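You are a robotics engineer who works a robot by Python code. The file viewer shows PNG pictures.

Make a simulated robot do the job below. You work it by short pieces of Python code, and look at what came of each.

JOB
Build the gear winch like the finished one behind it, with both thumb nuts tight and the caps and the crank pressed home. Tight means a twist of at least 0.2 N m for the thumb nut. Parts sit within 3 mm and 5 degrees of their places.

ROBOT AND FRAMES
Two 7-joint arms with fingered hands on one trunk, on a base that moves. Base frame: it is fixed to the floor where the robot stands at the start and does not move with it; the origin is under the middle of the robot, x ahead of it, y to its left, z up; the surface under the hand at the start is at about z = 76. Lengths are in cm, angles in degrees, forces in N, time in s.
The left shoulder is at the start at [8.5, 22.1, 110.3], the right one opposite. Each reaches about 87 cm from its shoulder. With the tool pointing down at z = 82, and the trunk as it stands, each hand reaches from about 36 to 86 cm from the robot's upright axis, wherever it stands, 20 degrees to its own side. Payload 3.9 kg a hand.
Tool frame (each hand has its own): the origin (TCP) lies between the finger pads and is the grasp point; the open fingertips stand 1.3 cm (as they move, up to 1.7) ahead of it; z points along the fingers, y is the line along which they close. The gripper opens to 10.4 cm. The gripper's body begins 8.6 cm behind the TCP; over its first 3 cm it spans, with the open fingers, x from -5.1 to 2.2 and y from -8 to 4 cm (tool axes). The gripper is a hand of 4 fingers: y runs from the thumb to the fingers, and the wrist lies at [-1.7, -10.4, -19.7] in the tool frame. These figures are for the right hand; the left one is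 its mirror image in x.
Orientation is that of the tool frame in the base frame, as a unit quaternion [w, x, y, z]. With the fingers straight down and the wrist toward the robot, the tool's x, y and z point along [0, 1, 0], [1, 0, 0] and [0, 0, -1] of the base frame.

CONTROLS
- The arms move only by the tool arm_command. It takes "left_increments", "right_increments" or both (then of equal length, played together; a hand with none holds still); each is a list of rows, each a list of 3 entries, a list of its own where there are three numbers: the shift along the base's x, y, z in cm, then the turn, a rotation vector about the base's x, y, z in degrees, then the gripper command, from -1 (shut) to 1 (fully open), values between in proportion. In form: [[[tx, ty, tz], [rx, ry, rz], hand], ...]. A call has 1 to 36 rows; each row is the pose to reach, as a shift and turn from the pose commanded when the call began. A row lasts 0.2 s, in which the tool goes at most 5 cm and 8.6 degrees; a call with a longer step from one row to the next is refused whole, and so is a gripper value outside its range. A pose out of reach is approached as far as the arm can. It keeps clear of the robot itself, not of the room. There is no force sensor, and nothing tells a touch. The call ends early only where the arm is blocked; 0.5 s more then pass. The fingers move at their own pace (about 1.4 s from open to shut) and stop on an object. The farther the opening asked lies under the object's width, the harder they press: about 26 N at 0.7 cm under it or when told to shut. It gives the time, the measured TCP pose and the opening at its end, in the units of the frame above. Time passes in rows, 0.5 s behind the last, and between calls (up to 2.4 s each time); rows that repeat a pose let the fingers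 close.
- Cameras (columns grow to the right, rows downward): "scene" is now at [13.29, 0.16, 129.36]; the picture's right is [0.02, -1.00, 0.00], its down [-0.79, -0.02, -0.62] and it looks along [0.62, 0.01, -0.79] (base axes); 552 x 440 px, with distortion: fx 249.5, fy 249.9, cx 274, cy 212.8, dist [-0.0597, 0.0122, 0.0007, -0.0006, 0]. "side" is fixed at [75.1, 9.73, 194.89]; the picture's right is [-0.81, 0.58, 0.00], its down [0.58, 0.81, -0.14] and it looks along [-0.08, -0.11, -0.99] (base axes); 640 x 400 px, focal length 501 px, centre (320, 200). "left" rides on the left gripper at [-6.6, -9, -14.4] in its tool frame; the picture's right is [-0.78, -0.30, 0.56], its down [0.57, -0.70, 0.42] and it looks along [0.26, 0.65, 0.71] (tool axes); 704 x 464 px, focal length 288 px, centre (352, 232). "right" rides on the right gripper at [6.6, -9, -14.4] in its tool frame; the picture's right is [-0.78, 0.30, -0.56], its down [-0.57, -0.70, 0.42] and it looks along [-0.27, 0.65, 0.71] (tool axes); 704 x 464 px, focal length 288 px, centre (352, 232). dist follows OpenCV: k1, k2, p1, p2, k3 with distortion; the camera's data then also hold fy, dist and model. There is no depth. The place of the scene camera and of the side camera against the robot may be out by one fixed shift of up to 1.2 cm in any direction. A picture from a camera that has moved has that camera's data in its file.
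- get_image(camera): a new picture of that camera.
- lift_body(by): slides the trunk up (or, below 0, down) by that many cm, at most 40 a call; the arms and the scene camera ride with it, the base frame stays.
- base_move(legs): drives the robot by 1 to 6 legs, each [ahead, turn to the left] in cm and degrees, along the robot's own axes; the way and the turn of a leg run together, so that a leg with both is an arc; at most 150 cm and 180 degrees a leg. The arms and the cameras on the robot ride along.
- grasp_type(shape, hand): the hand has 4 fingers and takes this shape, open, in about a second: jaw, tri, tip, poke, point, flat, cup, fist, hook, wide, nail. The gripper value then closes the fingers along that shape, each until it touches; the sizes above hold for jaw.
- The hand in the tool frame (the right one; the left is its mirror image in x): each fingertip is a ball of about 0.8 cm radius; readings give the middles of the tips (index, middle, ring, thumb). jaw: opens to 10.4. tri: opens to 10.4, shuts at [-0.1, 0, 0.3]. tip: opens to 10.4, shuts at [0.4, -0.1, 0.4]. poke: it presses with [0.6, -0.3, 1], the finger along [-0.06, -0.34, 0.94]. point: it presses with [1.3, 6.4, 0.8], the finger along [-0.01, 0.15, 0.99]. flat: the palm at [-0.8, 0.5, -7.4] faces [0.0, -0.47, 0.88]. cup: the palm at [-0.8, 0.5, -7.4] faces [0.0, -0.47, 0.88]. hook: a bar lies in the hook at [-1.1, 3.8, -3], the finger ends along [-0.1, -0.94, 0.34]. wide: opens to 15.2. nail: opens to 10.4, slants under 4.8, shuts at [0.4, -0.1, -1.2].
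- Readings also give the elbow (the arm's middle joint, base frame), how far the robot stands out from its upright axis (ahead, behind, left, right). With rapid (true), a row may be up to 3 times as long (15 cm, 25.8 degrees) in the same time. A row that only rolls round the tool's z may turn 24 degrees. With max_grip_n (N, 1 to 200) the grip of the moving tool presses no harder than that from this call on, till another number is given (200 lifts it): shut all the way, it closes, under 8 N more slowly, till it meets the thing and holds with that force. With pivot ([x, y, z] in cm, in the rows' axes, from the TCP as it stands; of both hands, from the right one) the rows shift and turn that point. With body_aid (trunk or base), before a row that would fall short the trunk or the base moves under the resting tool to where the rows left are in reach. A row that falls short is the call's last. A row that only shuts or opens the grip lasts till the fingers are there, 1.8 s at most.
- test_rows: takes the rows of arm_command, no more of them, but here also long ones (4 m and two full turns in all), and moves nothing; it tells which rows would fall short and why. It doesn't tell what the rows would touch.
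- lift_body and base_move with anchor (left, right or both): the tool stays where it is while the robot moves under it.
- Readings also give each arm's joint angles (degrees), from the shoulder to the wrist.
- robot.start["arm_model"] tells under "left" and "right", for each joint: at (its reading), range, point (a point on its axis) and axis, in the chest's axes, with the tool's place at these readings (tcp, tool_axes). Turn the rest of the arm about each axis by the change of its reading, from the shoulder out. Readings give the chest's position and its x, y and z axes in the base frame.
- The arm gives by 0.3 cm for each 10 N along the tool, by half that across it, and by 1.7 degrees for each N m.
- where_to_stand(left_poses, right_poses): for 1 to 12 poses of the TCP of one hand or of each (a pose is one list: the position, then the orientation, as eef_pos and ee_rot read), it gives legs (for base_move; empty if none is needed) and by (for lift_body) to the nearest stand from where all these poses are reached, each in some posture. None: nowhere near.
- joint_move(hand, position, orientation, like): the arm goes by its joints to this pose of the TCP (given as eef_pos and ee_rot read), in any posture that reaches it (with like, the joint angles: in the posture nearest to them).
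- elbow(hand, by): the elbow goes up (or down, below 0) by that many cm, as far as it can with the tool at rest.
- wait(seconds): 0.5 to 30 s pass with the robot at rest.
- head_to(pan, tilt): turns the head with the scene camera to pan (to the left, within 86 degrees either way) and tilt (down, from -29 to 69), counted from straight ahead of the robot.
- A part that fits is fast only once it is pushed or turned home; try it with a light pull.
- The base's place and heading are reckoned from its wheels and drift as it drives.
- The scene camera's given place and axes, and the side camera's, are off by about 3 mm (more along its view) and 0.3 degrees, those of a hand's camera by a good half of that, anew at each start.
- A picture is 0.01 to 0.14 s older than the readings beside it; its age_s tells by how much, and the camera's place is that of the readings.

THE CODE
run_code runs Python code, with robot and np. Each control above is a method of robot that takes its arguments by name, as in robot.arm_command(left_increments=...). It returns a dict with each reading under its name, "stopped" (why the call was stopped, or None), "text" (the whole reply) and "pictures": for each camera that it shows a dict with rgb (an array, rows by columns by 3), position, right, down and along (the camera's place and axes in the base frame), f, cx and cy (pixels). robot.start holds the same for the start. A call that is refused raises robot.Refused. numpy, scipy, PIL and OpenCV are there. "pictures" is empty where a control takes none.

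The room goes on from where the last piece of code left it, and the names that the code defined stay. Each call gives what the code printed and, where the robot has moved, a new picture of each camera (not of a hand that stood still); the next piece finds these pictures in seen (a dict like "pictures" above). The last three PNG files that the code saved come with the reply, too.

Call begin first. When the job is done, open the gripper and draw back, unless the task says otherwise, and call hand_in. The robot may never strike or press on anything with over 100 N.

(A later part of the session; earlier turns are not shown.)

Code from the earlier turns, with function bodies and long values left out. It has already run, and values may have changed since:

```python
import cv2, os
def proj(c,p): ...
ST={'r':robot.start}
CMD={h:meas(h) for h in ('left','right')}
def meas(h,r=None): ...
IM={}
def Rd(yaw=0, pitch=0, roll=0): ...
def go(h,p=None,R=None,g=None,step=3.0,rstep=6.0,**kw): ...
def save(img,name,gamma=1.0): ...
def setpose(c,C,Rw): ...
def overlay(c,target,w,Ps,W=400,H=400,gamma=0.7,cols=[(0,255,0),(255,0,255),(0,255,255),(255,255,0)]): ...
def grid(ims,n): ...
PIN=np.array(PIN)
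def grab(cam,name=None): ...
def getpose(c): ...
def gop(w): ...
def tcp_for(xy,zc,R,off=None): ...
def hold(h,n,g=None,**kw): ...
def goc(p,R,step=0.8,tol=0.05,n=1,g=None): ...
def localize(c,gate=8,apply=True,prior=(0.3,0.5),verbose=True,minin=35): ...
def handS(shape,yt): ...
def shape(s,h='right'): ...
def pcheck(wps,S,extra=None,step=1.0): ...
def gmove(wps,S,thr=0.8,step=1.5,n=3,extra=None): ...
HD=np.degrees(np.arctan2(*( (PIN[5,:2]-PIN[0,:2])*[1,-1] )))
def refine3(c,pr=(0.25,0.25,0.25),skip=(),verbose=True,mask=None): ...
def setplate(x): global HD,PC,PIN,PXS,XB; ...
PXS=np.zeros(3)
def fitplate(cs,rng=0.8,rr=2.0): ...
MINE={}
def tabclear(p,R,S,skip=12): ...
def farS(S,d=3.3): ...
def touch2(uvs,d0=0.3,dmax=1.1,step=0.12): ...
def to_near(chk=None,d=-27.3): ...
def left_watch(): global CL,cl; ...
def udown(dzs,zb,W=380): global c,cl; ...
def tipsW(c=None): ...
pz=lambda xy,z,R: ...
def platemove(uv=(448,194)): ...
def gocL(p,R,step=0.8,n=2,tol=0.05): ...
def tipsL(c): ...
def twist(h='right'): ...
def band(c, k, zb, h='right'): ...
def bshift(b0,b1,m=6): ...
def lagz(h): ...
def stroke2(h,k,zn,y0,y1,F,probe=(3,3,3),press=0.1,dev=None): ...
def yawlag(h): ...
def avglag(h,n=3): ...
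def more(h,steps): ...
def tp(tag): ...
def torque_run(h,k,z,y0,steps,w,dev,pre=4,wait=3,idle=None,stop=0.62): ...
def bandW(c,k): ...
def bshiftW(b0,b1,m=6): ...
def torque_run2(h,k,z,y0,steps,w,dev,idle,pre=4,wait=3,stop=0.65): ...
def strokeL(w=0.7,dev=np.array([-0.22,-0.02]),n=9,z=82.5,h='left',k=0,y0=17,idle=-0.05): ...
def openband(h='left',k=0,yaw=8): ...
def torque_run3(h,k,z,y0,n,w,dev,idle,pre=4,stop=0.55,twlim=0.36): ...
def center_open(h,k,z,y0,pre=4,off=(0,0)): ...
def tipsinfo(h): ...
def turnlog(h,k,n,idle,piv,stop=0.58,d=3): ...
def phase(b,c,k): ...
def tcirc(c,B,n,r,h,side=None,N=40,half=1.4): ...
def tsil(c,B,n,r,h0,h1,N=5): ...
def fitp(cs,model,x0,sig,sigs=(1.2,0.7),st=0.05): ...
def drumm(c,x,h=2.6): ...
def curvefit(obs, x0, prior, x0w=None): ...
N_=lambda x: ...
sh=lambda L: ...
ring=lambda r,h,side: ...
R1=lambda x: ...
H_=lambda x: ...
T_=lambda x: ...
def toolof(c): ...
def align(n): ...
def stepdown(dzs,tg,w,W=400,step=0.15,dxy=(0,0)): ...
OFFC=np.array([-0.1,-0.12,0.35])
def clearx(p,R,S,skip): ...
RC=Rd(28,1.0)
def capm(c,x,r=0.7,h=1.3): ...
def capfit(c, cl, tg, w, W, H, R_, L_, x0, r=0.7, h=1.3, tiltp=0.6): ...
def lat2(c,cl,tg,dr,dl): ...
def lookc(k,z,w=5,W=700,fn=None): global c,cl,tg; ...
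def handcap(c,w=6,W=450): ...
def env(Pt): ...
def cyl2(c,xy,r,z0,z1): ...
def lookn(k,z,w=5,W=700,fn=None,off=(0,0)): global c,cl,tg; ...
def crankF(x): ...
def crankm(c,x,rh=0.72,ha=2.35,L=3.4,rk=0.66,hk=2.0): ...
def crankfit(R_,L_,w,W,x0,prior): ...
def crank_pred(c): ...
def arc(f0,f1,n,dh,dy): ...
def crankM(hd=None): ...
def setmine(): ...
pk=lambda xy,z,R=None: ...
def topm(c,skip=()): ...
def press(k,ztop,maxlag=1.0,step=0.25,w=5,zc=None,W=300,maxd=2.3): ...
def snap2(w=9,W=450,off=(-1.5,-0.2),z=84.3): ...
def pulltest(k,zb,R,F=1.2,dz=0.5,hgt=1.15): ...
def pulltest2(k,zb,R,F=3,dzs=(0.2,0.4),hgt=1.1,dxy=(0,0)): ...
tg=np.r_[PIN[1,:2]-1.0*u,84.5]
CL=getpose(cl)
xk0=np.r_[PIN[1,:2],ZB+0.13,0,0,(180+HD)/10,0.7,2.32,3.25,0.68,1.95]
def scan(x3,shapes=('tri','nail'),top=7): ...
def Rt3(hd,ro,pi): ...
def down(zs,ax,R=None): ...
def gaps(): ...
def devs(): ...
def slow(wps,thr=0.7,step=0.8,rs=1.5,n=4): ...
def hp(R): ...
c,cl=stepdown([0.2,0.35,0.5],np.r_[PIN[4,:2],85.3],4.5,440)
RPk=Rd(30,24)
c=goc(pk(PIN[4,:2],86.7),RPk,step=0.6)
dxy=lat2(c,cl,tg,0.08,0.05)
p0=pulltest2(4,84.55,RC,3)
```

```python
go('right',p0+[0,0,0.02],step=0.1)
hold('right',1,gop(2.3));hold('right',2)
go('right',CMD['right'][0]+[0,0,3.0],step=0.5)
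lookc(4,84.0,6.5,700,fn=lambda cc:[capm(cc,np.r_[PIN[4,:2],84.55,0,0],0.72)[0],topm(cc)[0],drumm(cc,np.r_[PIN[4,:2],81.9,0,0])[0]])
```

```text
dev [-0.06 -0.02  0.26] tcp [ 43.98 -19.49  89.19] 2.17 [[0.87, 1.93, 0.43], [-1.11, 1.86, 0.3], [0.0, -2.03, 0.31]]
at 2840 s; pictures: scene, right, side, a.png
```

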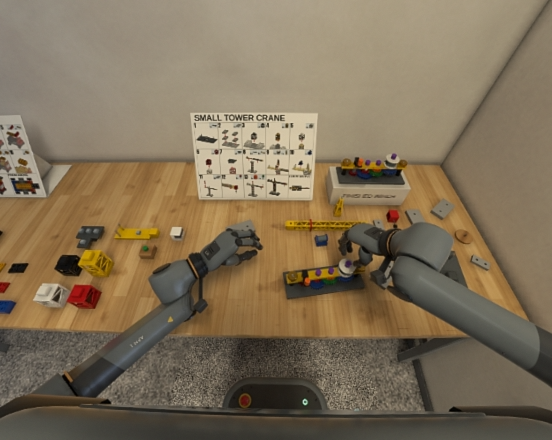

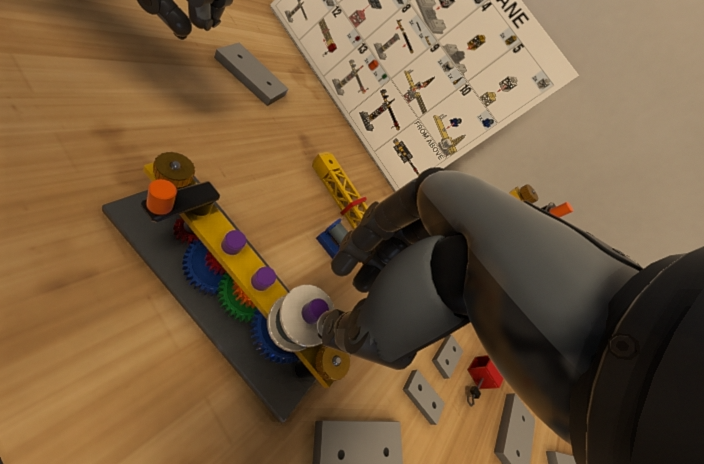

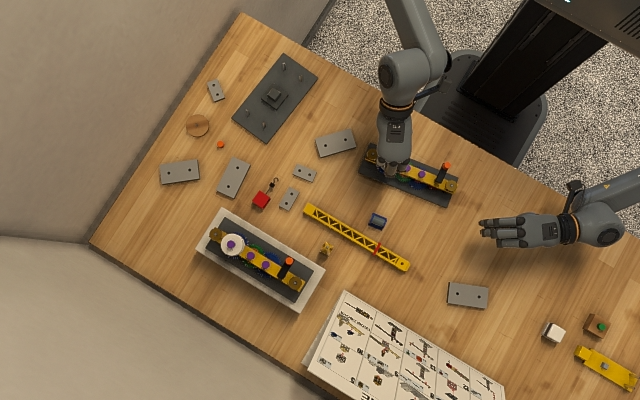

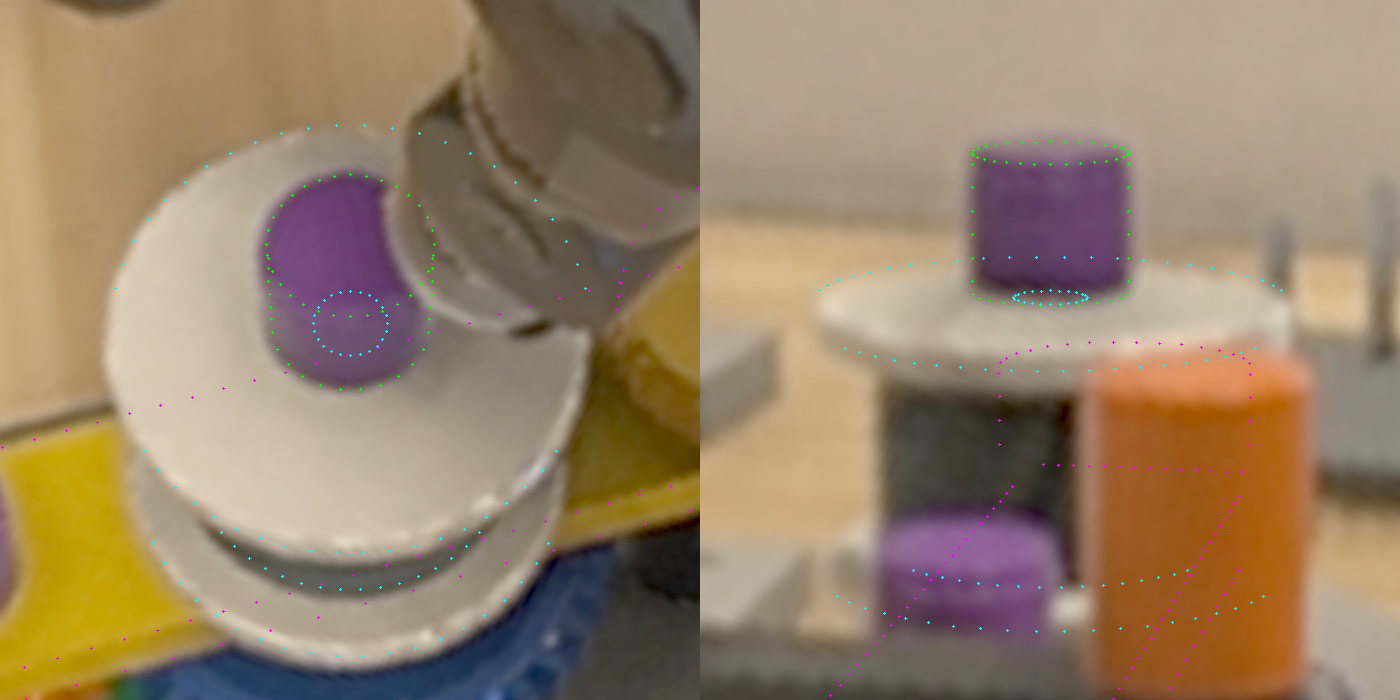

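```python
go('right',CMD['right'][0]+[0,0,5.0],step=1.5)
hold('right',1,max_grip_n=200)
shape('poke');print(ST['r']['right_fingertips'])
RPk=Rd(30,27)
PK=np.array(ST['r']['right_fingertips'][0])
go('right',pk(PIN[4,:2],90.5),RPk,step=1.5,rstep=4);hold('right',3);print(ST['r']['right_fingertips'])
PK=np.array(ST['r']['right_fingertips'][0])
c=goc(pk(PIN[4,:2],86.3),RPk,step=0.6);print(ST['r']['right_fingertips'])
lookn(4,86.0,5,700,fn=lambda cc:[capm(cc,np.r_[PIN[4,:2],84.6,0,0],0.74)[0],np.array([np.r_[PIN[4,:2],z] for z in np.arange(85.9,88,0.2)])])
```

```text
[[0.59, -0.47, 0.15], [-1.09, -0.22, -4.45], [-2.95, -0.68, -5.07], [1.71, 0.19, -3.37]]
[[0.61, -0.97, -0.1], [-1.06, -0.26, -4.62], [-2.97, -0.74, -5.36], [1.72, -0.16, -3.55]]
loc right inl 113 / 139 tcp dev [-0.057 -0.04   0.066] rot [-0.081  0.046 -0.221]
loc right inl 118 / 144 tcp dev [-0.047 -0.008  0.103] rot [-0.106  0.079 -0.216]
[[0.61, -0.97, -0.1], [-1.06, -0.26, -4.62], [-2.97, -0.74, -5.36], [1.72, -0.16, -3.55]]
dev [-0.04 -0.01  0.12] tcp [ 45.04 -19.64  87.51] 0.0 [[0.61, -0.97, -0.1], [-1.06, -0.26, -4.62], [1.72, -0.16, -3.55]]
at 2849 s; pictures: scene, right, side, a.png
```

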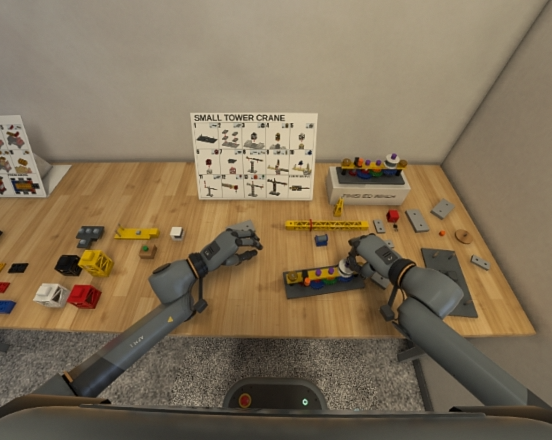

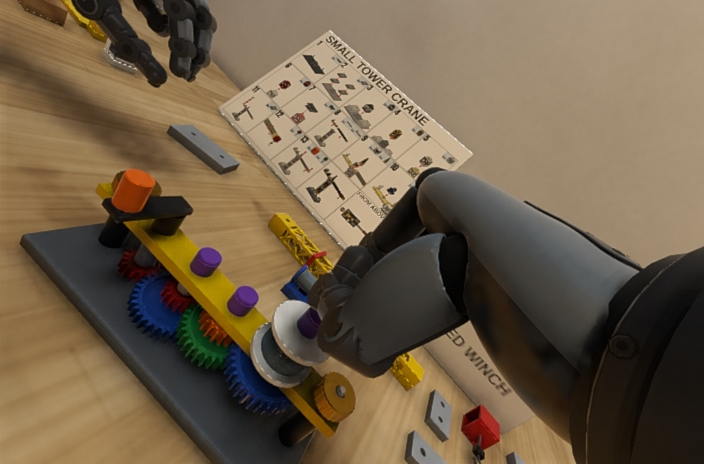

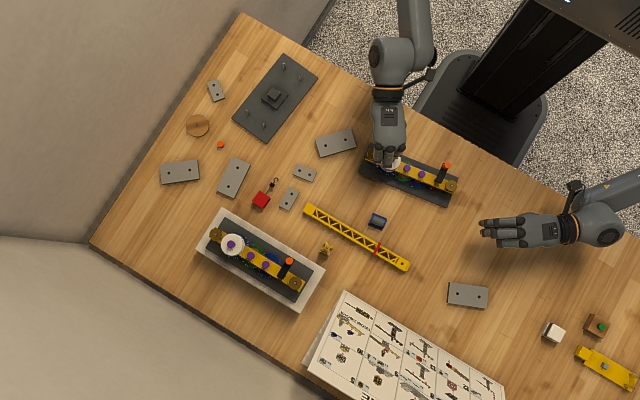

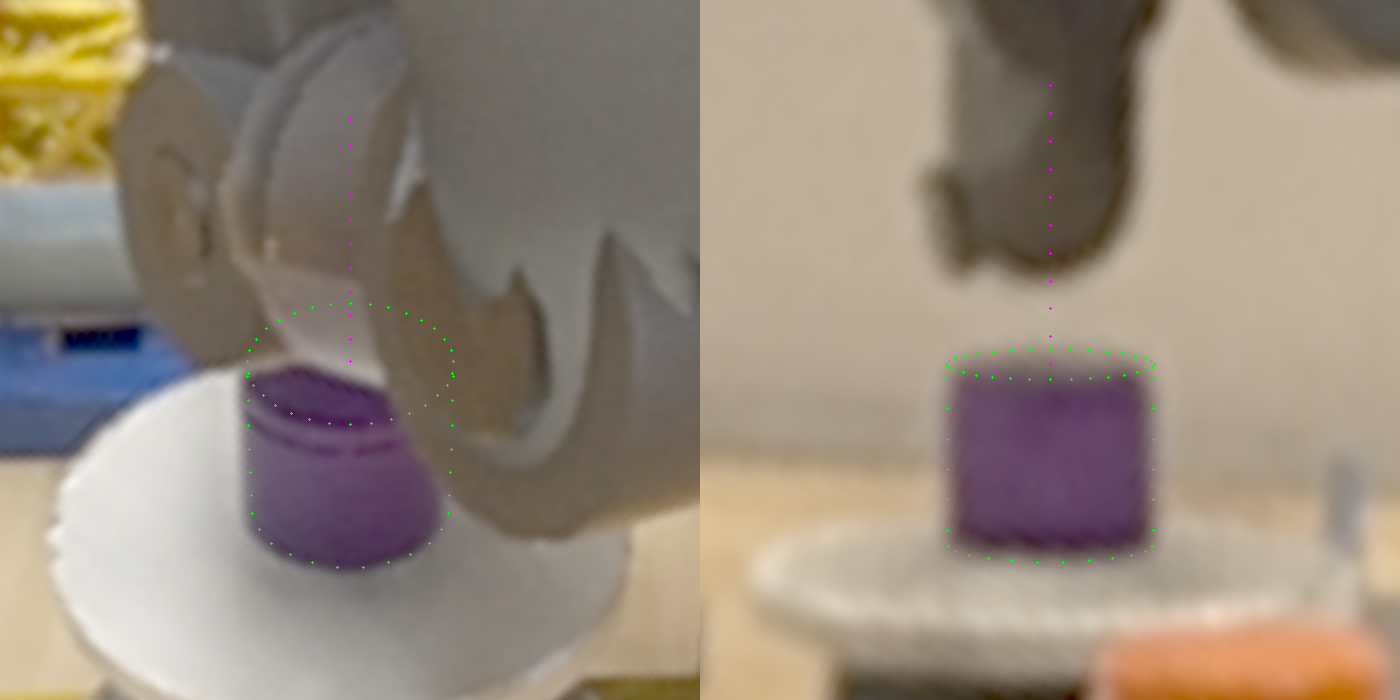

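```python
go('right',CMD['right'][0]+[0,0,5.0],step=1.2)
shape('point');hold('right',3);print(ST['r']['right_fingertips'])
shape('poke');print(ST['r']['right_fingertips']);hold('right',8);print(ST['r']['right_fingertips'])
```

```text
[[1.23, 6.31, 0.01], [-1.09, -0.79, -5.49], [-2.96, -0.97, -6.09], [1.79, 2.98, -2.64]]
[[0.58, -0.57, 0.04], [-1.15, -0.32, -4.4], [-3.0, -0.64, -5.14], [1.78, 0.24, -3.39]]
[[0.64, -1.3, -0.31], [-1.1, -0.37, -4.62], [-3.0, -0.67, -5.39], [1.82, -0.12, -3.46]]
at 2856 s; pictures: scene, right, side
```

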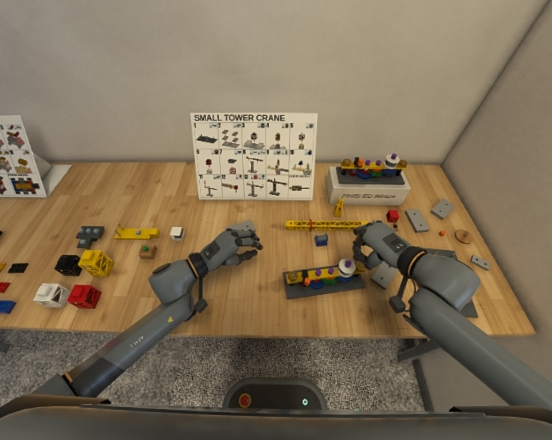

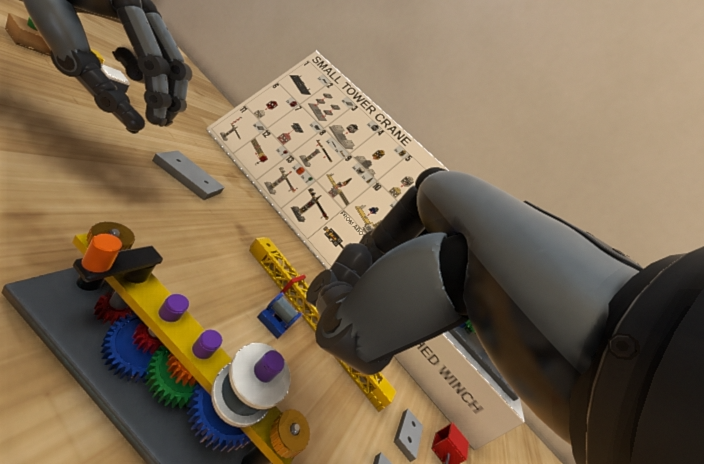

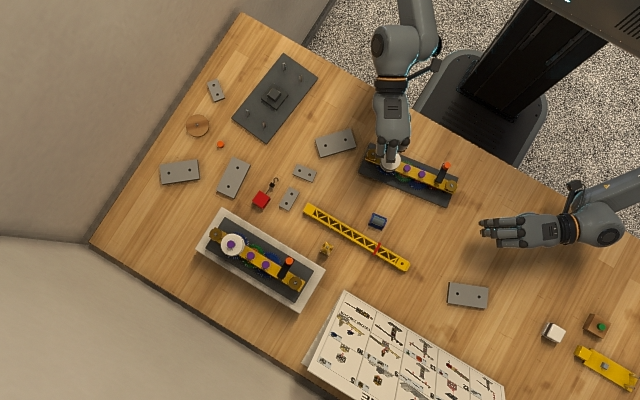

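```python
go('right',CMD['right'][0]+[0,0,3.0],step=1.2)
def goodpoke():
    t=np.array(ST['r']['right_fingertips']);return t[3,0]<1.2 and t[0,1]>-0.4
for s,g in(('tri',gop(2.3)),('tri',gop(3.5)),('tri',gop(1.5)),('tip',gop(2.5)),('tip',gop(4)),('tri',gop(2.3)),('tri',gop(5)),('tri',1)):
    shape(s);hold('right',1,g);hold('right',2);shape('poke');t1=np.array(ST['r']['right_fingertips'])[[0,3]].tolist();hold('right',8)
    print(s,round(g,2),t1,np.array(ST['r']['right_fingertips'])[[0,3]].tolist())
    if goodpoke(): break
```

```text
tri -0.56 [[0.62, -0.44, 0.23], [1.69, 0.31, -3.31]] [[0.72, -0.96, -0.15], [1.63, -0.11, -3.45]]
tri -0.33 [[0.66, 0.4, 0.42], [1.42, 0.06, -3.53]] [[0.69, -0.05, 0.3], [0.66, -0.3, -4.01]]
at 2870 s; pictures: scene, right, side
```

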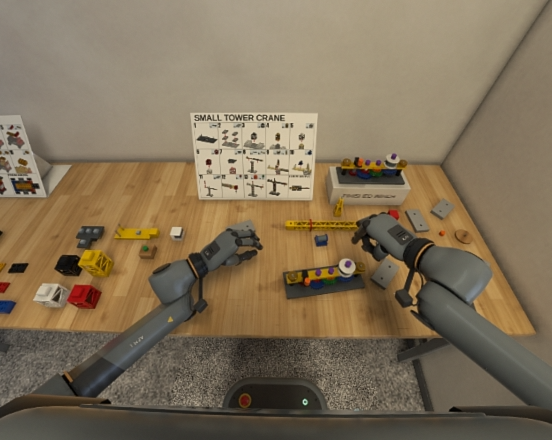

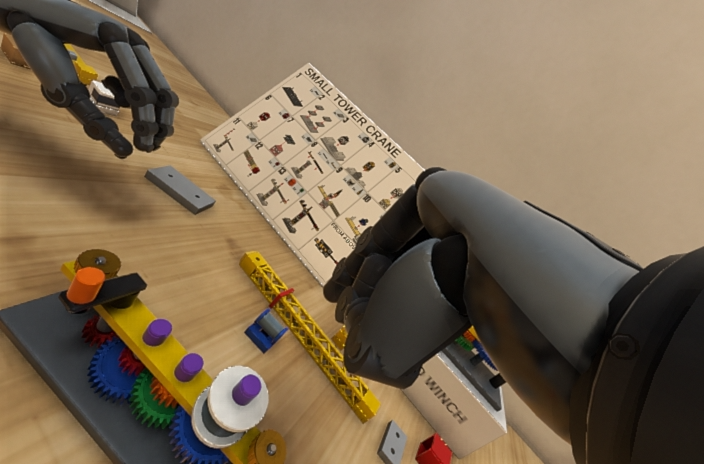

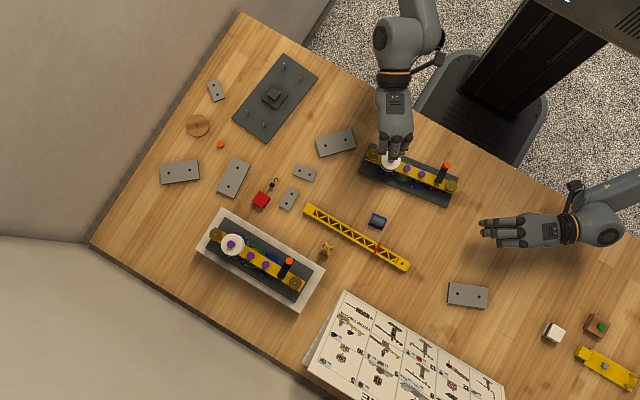

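```python
PK=np.array(ST['r']['right_fingertips'][0])
go('right',pk(PIN[4,:2],88.5),RPk,step=1.2)
c=goc(pk(PIN[4,:2],86.15),RPk,step=0.6);print(ST['r']['right_fingertips'])
lookn(4,86.0,4.5,700,fn=lambda cc:[capm(cc,np.r_[PIN[4,:2],84.6,0,0],0.74)[0],np.array([np.r_[PIN[4,:2],z] for z in np.arange(85.9,88,0.2)])])
```

```text
loc right inl 118 / 148 tcp dev [0.032 0.077 0.111] rot [-0.048  0.071 -0.208]
loc right inl 109 / 151 tcp dev [0.08  0.063 0.068] rot [-0.017  0.041 -0.207]
[[0.69, -0.05, 0.3], [-1.06, -0.32, -4.55], [-3.06, -0.66, -5.35], [0.66, -0.3, -4.01]]
dev [0.04 0.03 0.09] tcp [ 44.21 -20.28  87.23] 0.03 [[0.69, -0.05, 0.3], [-1.06, -0.32, -4.55], [0.66, -0.3, -4.01]]
at 2874 s; pictures: scene, right, side, a.png
```

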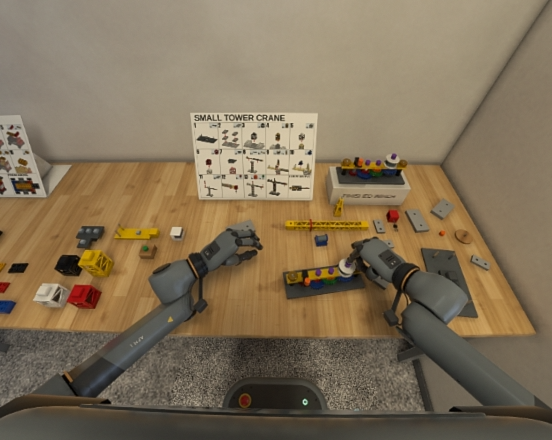

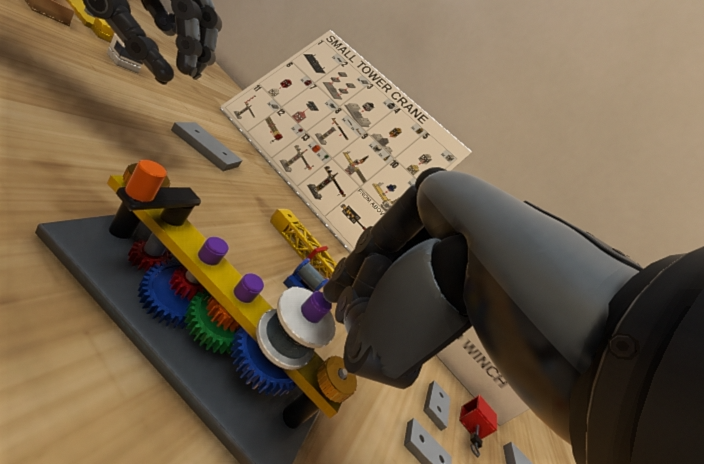

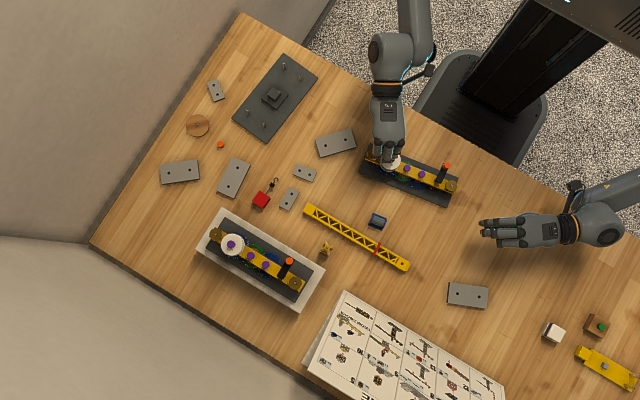

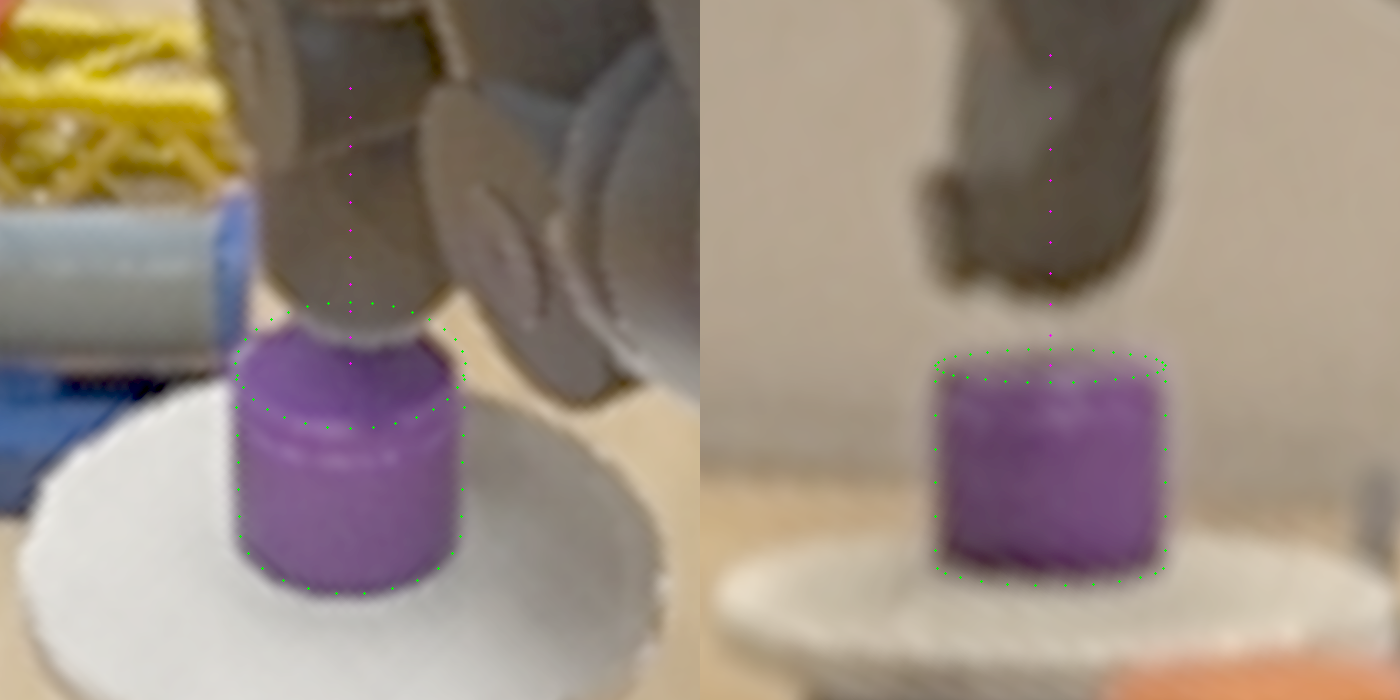

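```python
dxy=lat2(c,cl,tg,-0.12,0.15);print(dxy)
go('right',CMD['right'][0]+np.r_[dxy,0],step=0.15)
PP0=CMD['right'][0].copy();PD0=meas('right')[0]-PP0;PT0=np.array(ST['r']['right_fingertips'][0])
def pstep(moves,k=4,zc=85.7,w=4.0,W=300,maxlag=1.25):
    ims=[];tgp=np.r_[PIN[k,:2],zc]
    for m in moves:
        go('right',CMD['right'][0]+m,step=0.13);dv=meas('right')[0]-CMD['right'][0]-PD0;t=np.array(ST['r']['right_fingertips'][0])
        print((CMD['right'][0]-PP0).round(2),'lag',dv.round(2),'F %.0f'%(dv[2]/0.03),'tip',t)
        c=grab('right');localize(c,verbose=False);cl=grab('left');setpose(cl,*CL)
        ims+=[overlay(cc,tgp,w,[np.array([np.r_[PIN[k,:2],z] for z in np.arange(zc-1.5,zc+1.5,0.2)])],W,W,0.5) for cc in(c,cl)]
        if dv[2]>maxlag or np.linalg.norm(t-PT0)>0.7: print('stop');break
    save(grid(ims[::2]+ims[1::2],len(ims)//2),'a.png')
pstep([np.array([0,0,-d]) for d in(0.3,0.2,0.2,0.2)],W=340)
```

```text
[-0.191  0.095]
[ 0.   0.  -0.3] lag [-0.   -0.03  0.02] F 1 tip [ 0.69 -0.05  0.3 ]
[ 0.   0.  -0.5] lag [-0.11 -0.07  0.02] F 1 tip [ 0.69 -0.05  0.3 ]
[ 0.   0.  -0.7] lag [-0.01  0.08  0.25] F 8 tip [ 0.69 -0.05  0.3 ]
[ 0.   0.  -0.9] lag [-0.21  0.16  0.5 ] F 17 tip [ 0.69 -0.05  0.3 ]
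at 2877 s; pictures: scene, right, side, a.png
```

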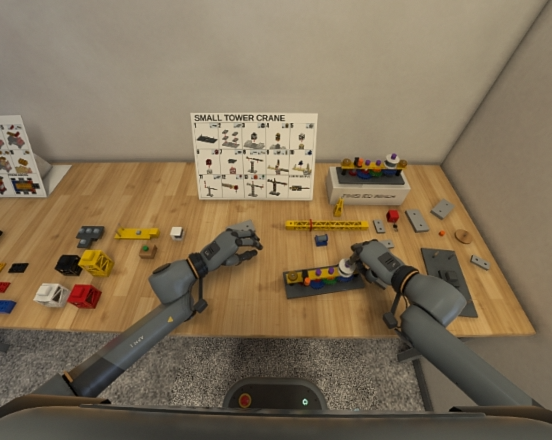

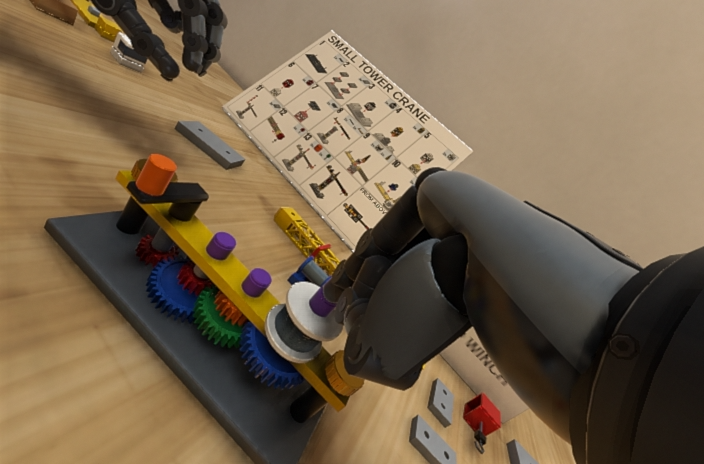

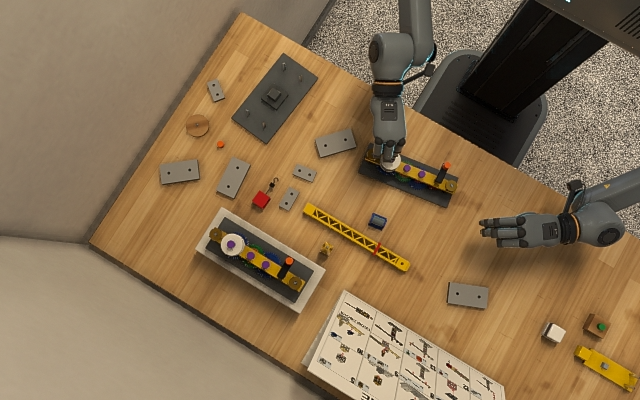

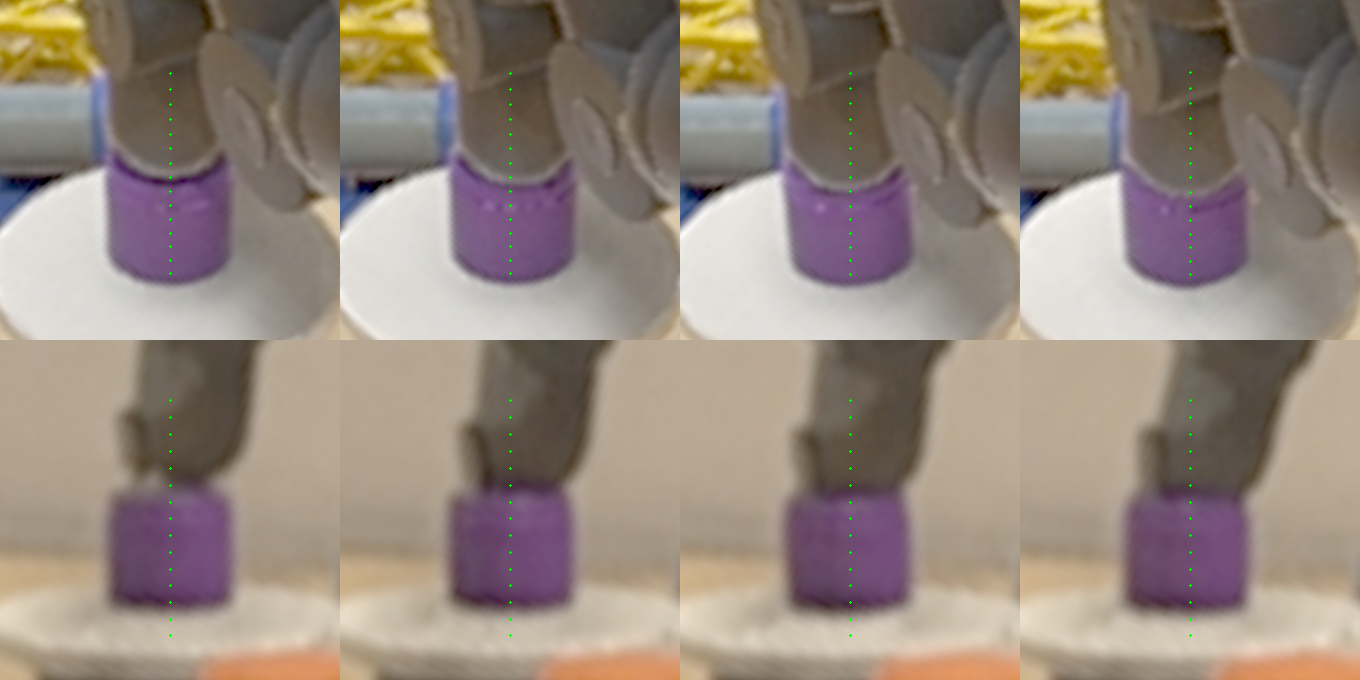

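```python
pstep([np.array([-0.02,0,-d]) for d in(0.2,0.2,0.2)],W=340)
```

```text
[-0.02  0.   -1.1 ] lag [-0.19 -0.08  0.6 ] F 20 tip [0.7  0.04 0.32]
[-0.04  0.   -1.3 ] lag [-0.14 -0.06  0.75] F 25 tip [ 0.7  -0.03  0.27]
[-0.06  0.   -1.5 ] lag [-0.04  0.14  0.96] F 32 tip [ 0.7  -0.03  0.27]
at 2880 s; pictures: scene, side, a.png
```

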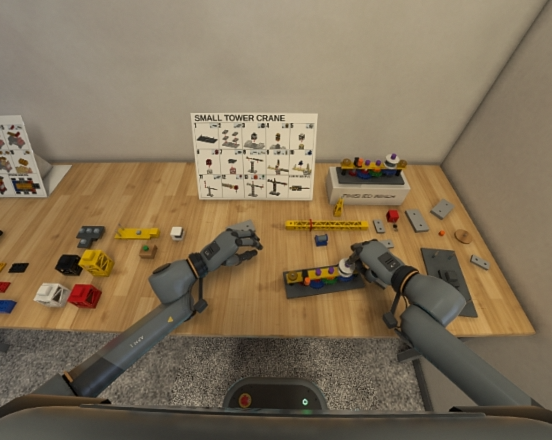

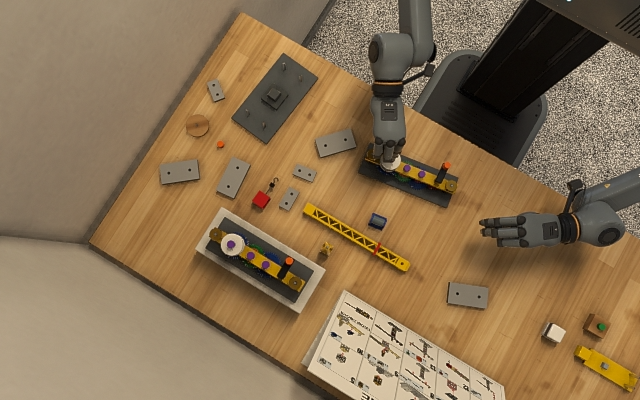

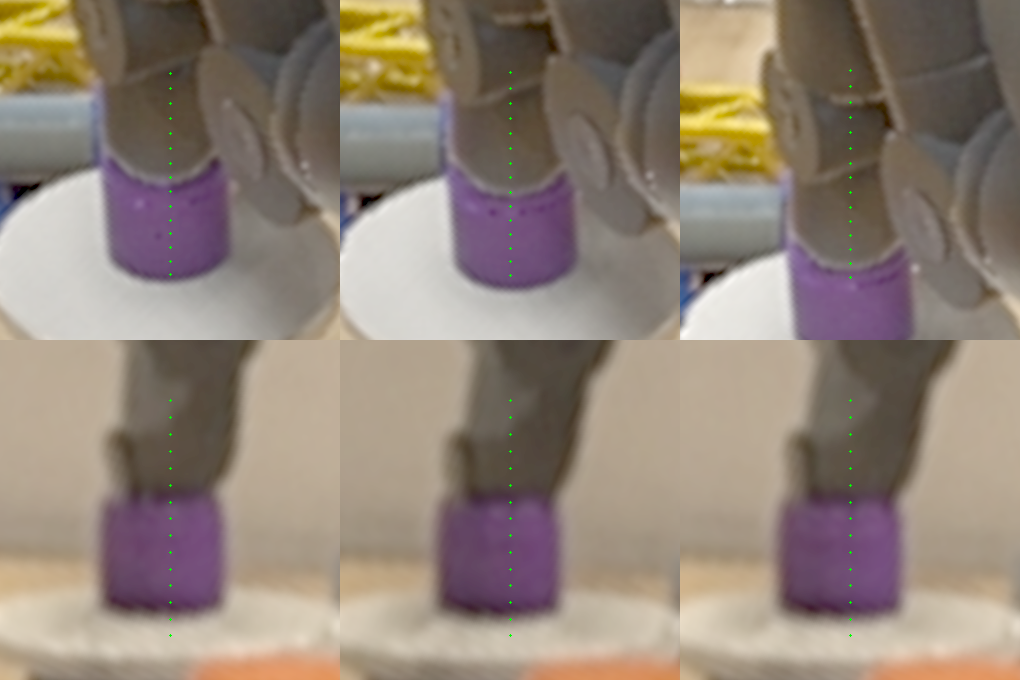

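```python
pstep([np.array([-0.02,0,-0.15])],W=340)
go('right',PP0+[0,0,-0.7],step=0.25);go('right',PP0+[0,0,0.6],step=0.4)
go('right',CMD['right'][0]+[0,0,6],step=1.5)
go('right',np.r_[PIN[4,:2],94.],RC,step=1.5,rstep=4)
shape('tri');hold('right',1,gop(2.2));hold('right',2);print(ST['r']['right_fingertips'])
go('right',tcp_for(PIN[4,:2],88.5,RC,OFFC),RC,step=1.2)
p0=pulltest2(4,84.55,RC,3)
```

```text
[-0.08  0.   -1.65] lag [-0.03  0.15  1.11] F 37 tip [ 0.7  -0.03  0.27]
[[0.71, 1.91, 0.41], [-1.08, 1.9, 0.27], [-3.0, -0.68, -5.42], [0.01, -1.91, 0.31]]
loc right inl 242 / 293 tcp dev [ 0.002 -0.021  0.004] rot [-0.028 -0.158  0.025]
[ 0.01 -0.    0.02] [[0.79, 1.04, 0.46], [-1.08, 0.84, 0.44], [0.02, -1.45, 0.29]] r 1.38
[ 0.02 -0.05 -0.05] [[0.79, 1.04, 0.46], [-1.08, 0.84, 0.44], [0.02, -1.45, 0.29]] r 1.38
[ 0.05 -0.09  0.  ] [[0.79, 1.04, 0.46], [-1.08, 0.84, 0.44], [0.02, -1.45, 0.29]] r 1.38
at 2898 s; pictures: scene, right, side, a.png
```

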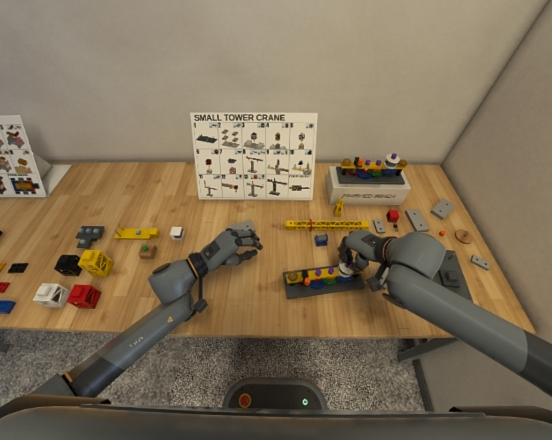

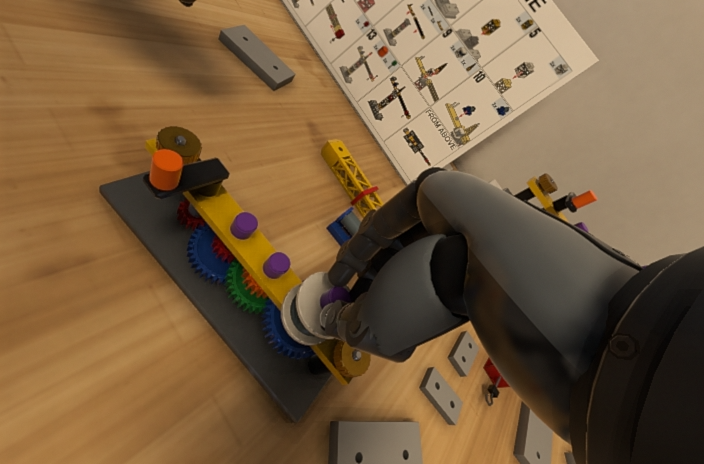

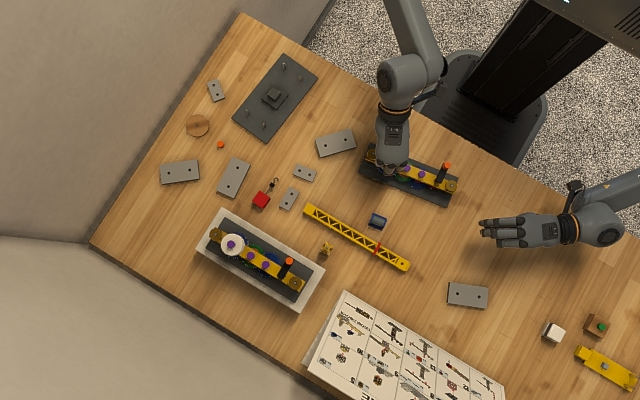

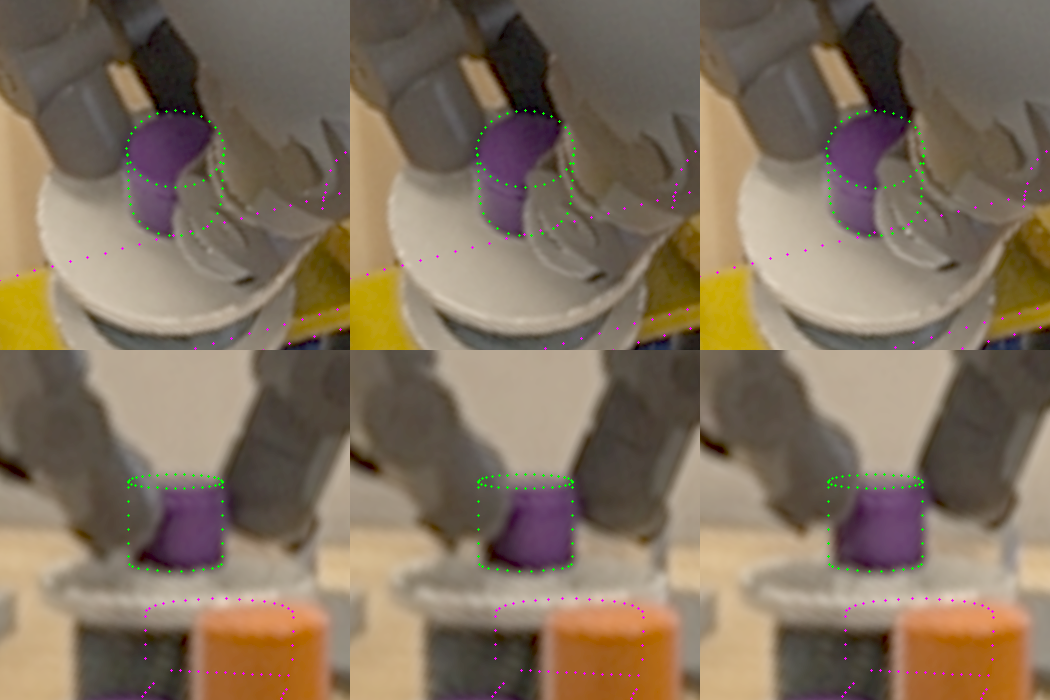

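```python
hold('right',1,gop(2.6));hold('right',2)
go('right',CMD['right'][0]+[0,0,4.0],step=0.8)
print(xk0,[k for k in IM.keys()][-40:])
```

```text
[42.264 -8.051 81.78   0.     0.    18.82   0.7    2.32   3.25   0.68   1.95 ] ['pl6', 'pl7', 'pl8', 'pl9', 'pl10', 'pl11', 'pl12', 'pl13', 'pl14', 'pl15', 'pl16', 'pl17', 'pl18', 'pl19', 'g1', 'L0', 'L1', 'r0', 'r1', 'r2', 'r3', 'r4', 'r5', 'r6', 'u1', 'u2', 'f0', 'l0', 'f1', 'l1', 's1', 'f2', 'f3', 'f4', 'f5', 'f6', 'sd_f', 'sc_f', 'pre_bar', 'modelnut']
at 2901 s; pictures: scene, right, side
```

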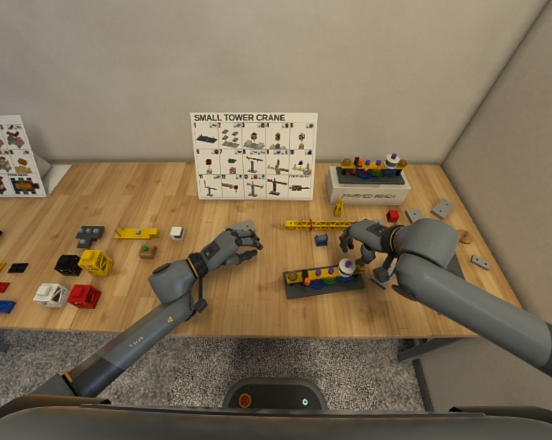

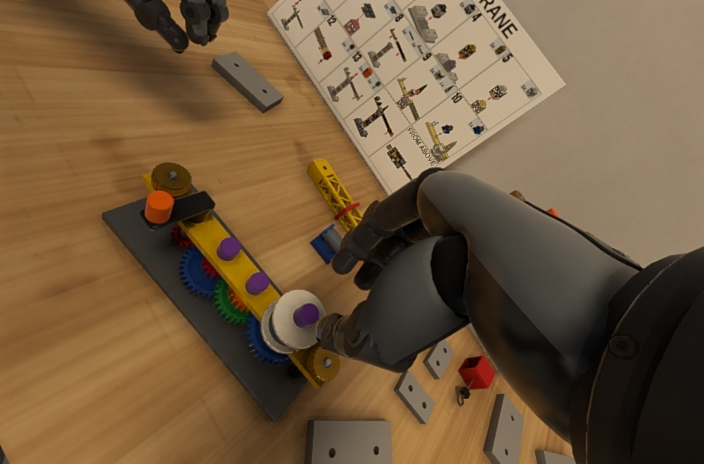

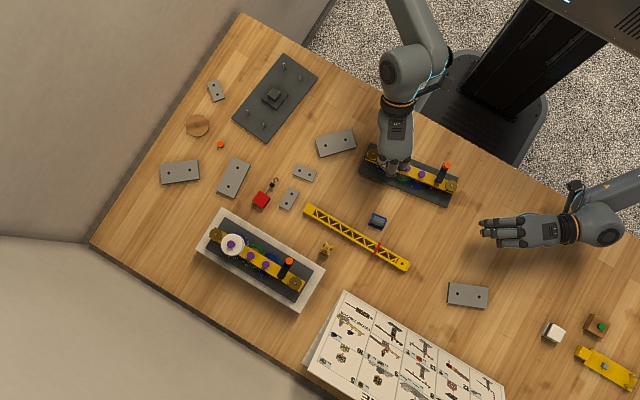

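```python
S=handS('tri',2.1)
w=[(np.array([49.5,-11,90.]),RC)]
pcheck(w,S);gmove(w,S,thr=1.5,step=2)
c=grab('right');localize(c);setplate(fitplate([c],0.2,1.0));setmine();MINE['cap4']=(PIN[4,:2].copy(),0.75,84.5,85.9);print(HD,PXS,c['position'])
def ortho(c,ctr,z,hd,w,h,s=100):
    u=np.array([np.cos(np.radians(hd)),np.sin(np.radians(hd)),0]);v=np.array([-u[1],u[0],0])
    X,Y=np.meshgrid((np.arange(int(w*s))+.5)/s-w/2,(np.arange(int(h*s))+.5)/s-h/2)
    P=np.r_[ctr[:2],z]-Y[...,None]*u-X[...,None]*v
    uv=proj(c,P.reshape(-1,3)).reshape(X.shape+(2,)).astype(np.float32)
    return cv2.remap(c['rgb'],uv[...,0],uv[...,1],cv2.INTER_CUBIC)
def gam(im,g=0.5): return (255*(im/255.)**g).astype(np.uint8)
def gridl(im,s=100,d=0.5):
    im=im.copy();H,W=im.shape[:2]
    for x in np.arange(W/2%(s*d),W,s*d): im[::6,int(x)]=(0,255,0)
    for y in np.arange(H/2%(s*d),H,s*d): im[int(y),::6]=(0,255,0)
    return im
u_=np.array([np.cos(np.radians(HD)),np.sin(np.radians(HD))])
save(grid([gridl(gam(ortho(c,PIN[1,:2]-1.5*u_,84.1,HD,7,8))),gridl(gam(ortho(c,PIN[1,:2]-1.5*u_,81.65,HD,7,8)))],2),'a.png')
```

```text
pcheck (3.26, 'cap4', 10, 71, array([ 45. , -17.9,  90.3])) ikerr 0.00 [ 16.  48. -45. 124.  24. -63.  34.]
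min clear 3.27 now (np.float64(6.983333015791382), 'cap2', np.int64(10))
loc right inl 167 / 190 tcp dev [-0.064  0.015 -0.07 ] rot [-0.066 -0.252 -0.056]
plate [-1.507 -0.924 -2.609] score 150
8.332425447244336 [-1.507 -0.924 -2.609] [ 38.368  -9.381 104.137]
at 2903 s; pictures: scene, right, side, a.png
```

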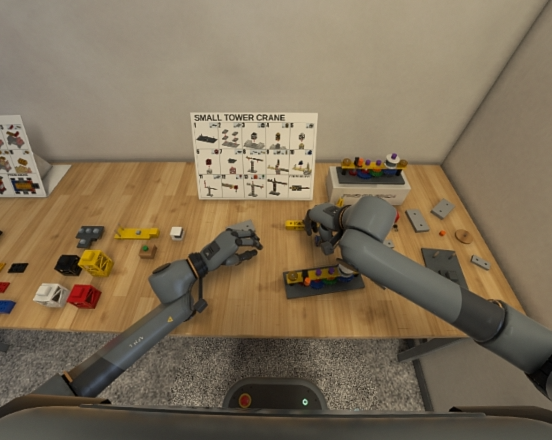

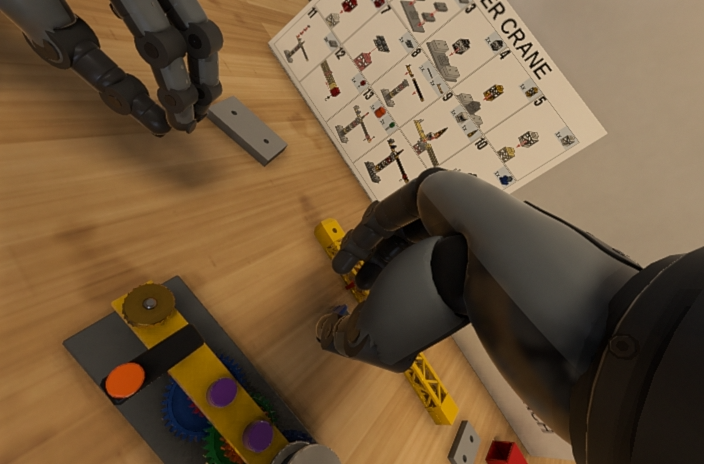

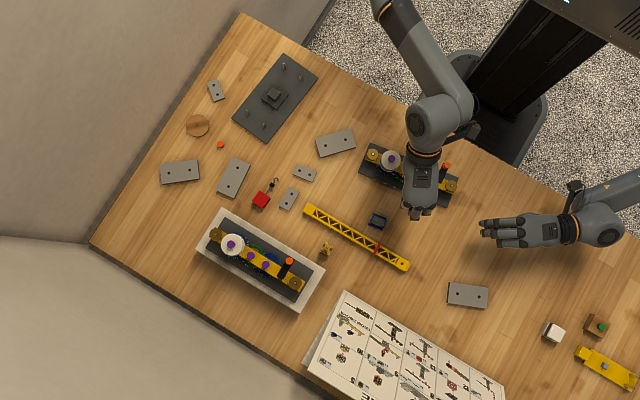

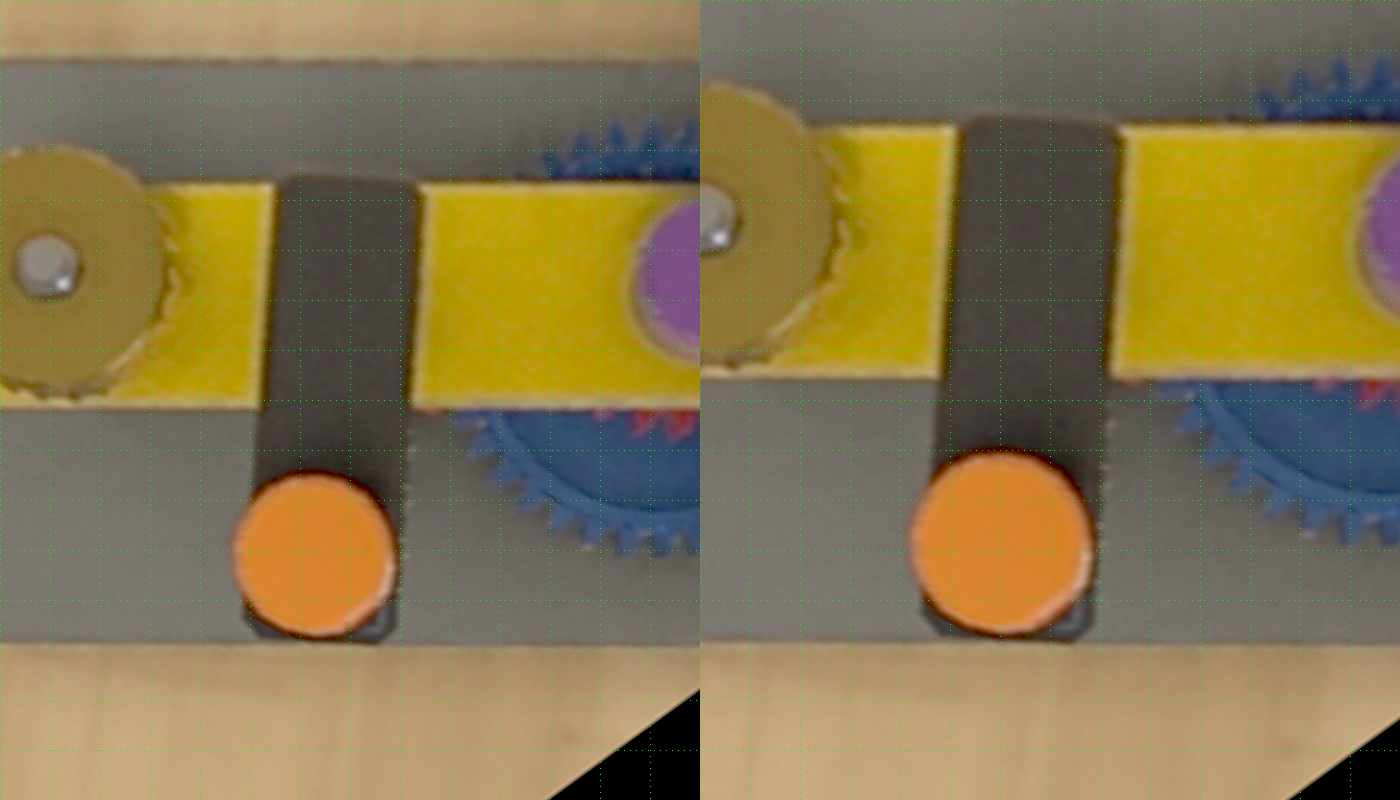

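```python
go('right',np.array([43.5,-17.,91.]),RC,step=2)
cl=grab('left');setpose(cl,*CL);localize(cl,gate=5,prior=(0.1,0.2));refine3(cl);CL=getpose(cl)
xk=xk0.copy();xk[:2]=PIN[1,:2];xk[5]=(180+HD-3.7)/10
lookn(1,84.0,8,700,off=[-1.5,-0.2],fn=lambda cc:[crankm(cc,xk)[0],topm(cc)[0]])
```

```text
loc left inl 22 / 28 tcp dev [-0.294 -0.189 -0.105] rot [-0.046 -0.105  0.008]
refine3 left [-0.006 -0.011  0.015] score 171 -> 172
dev [ 0.   -0.01  0.2 ] tcp [ 43.5  -17.01  91.2 ] 2.54 [[0.93, 2.17, 0.34], [-1.09, 2.11, 0.37], [-0.02, -2.24, 0.25]]
at 2905 s; pictures: scene, right, side, a.png
```

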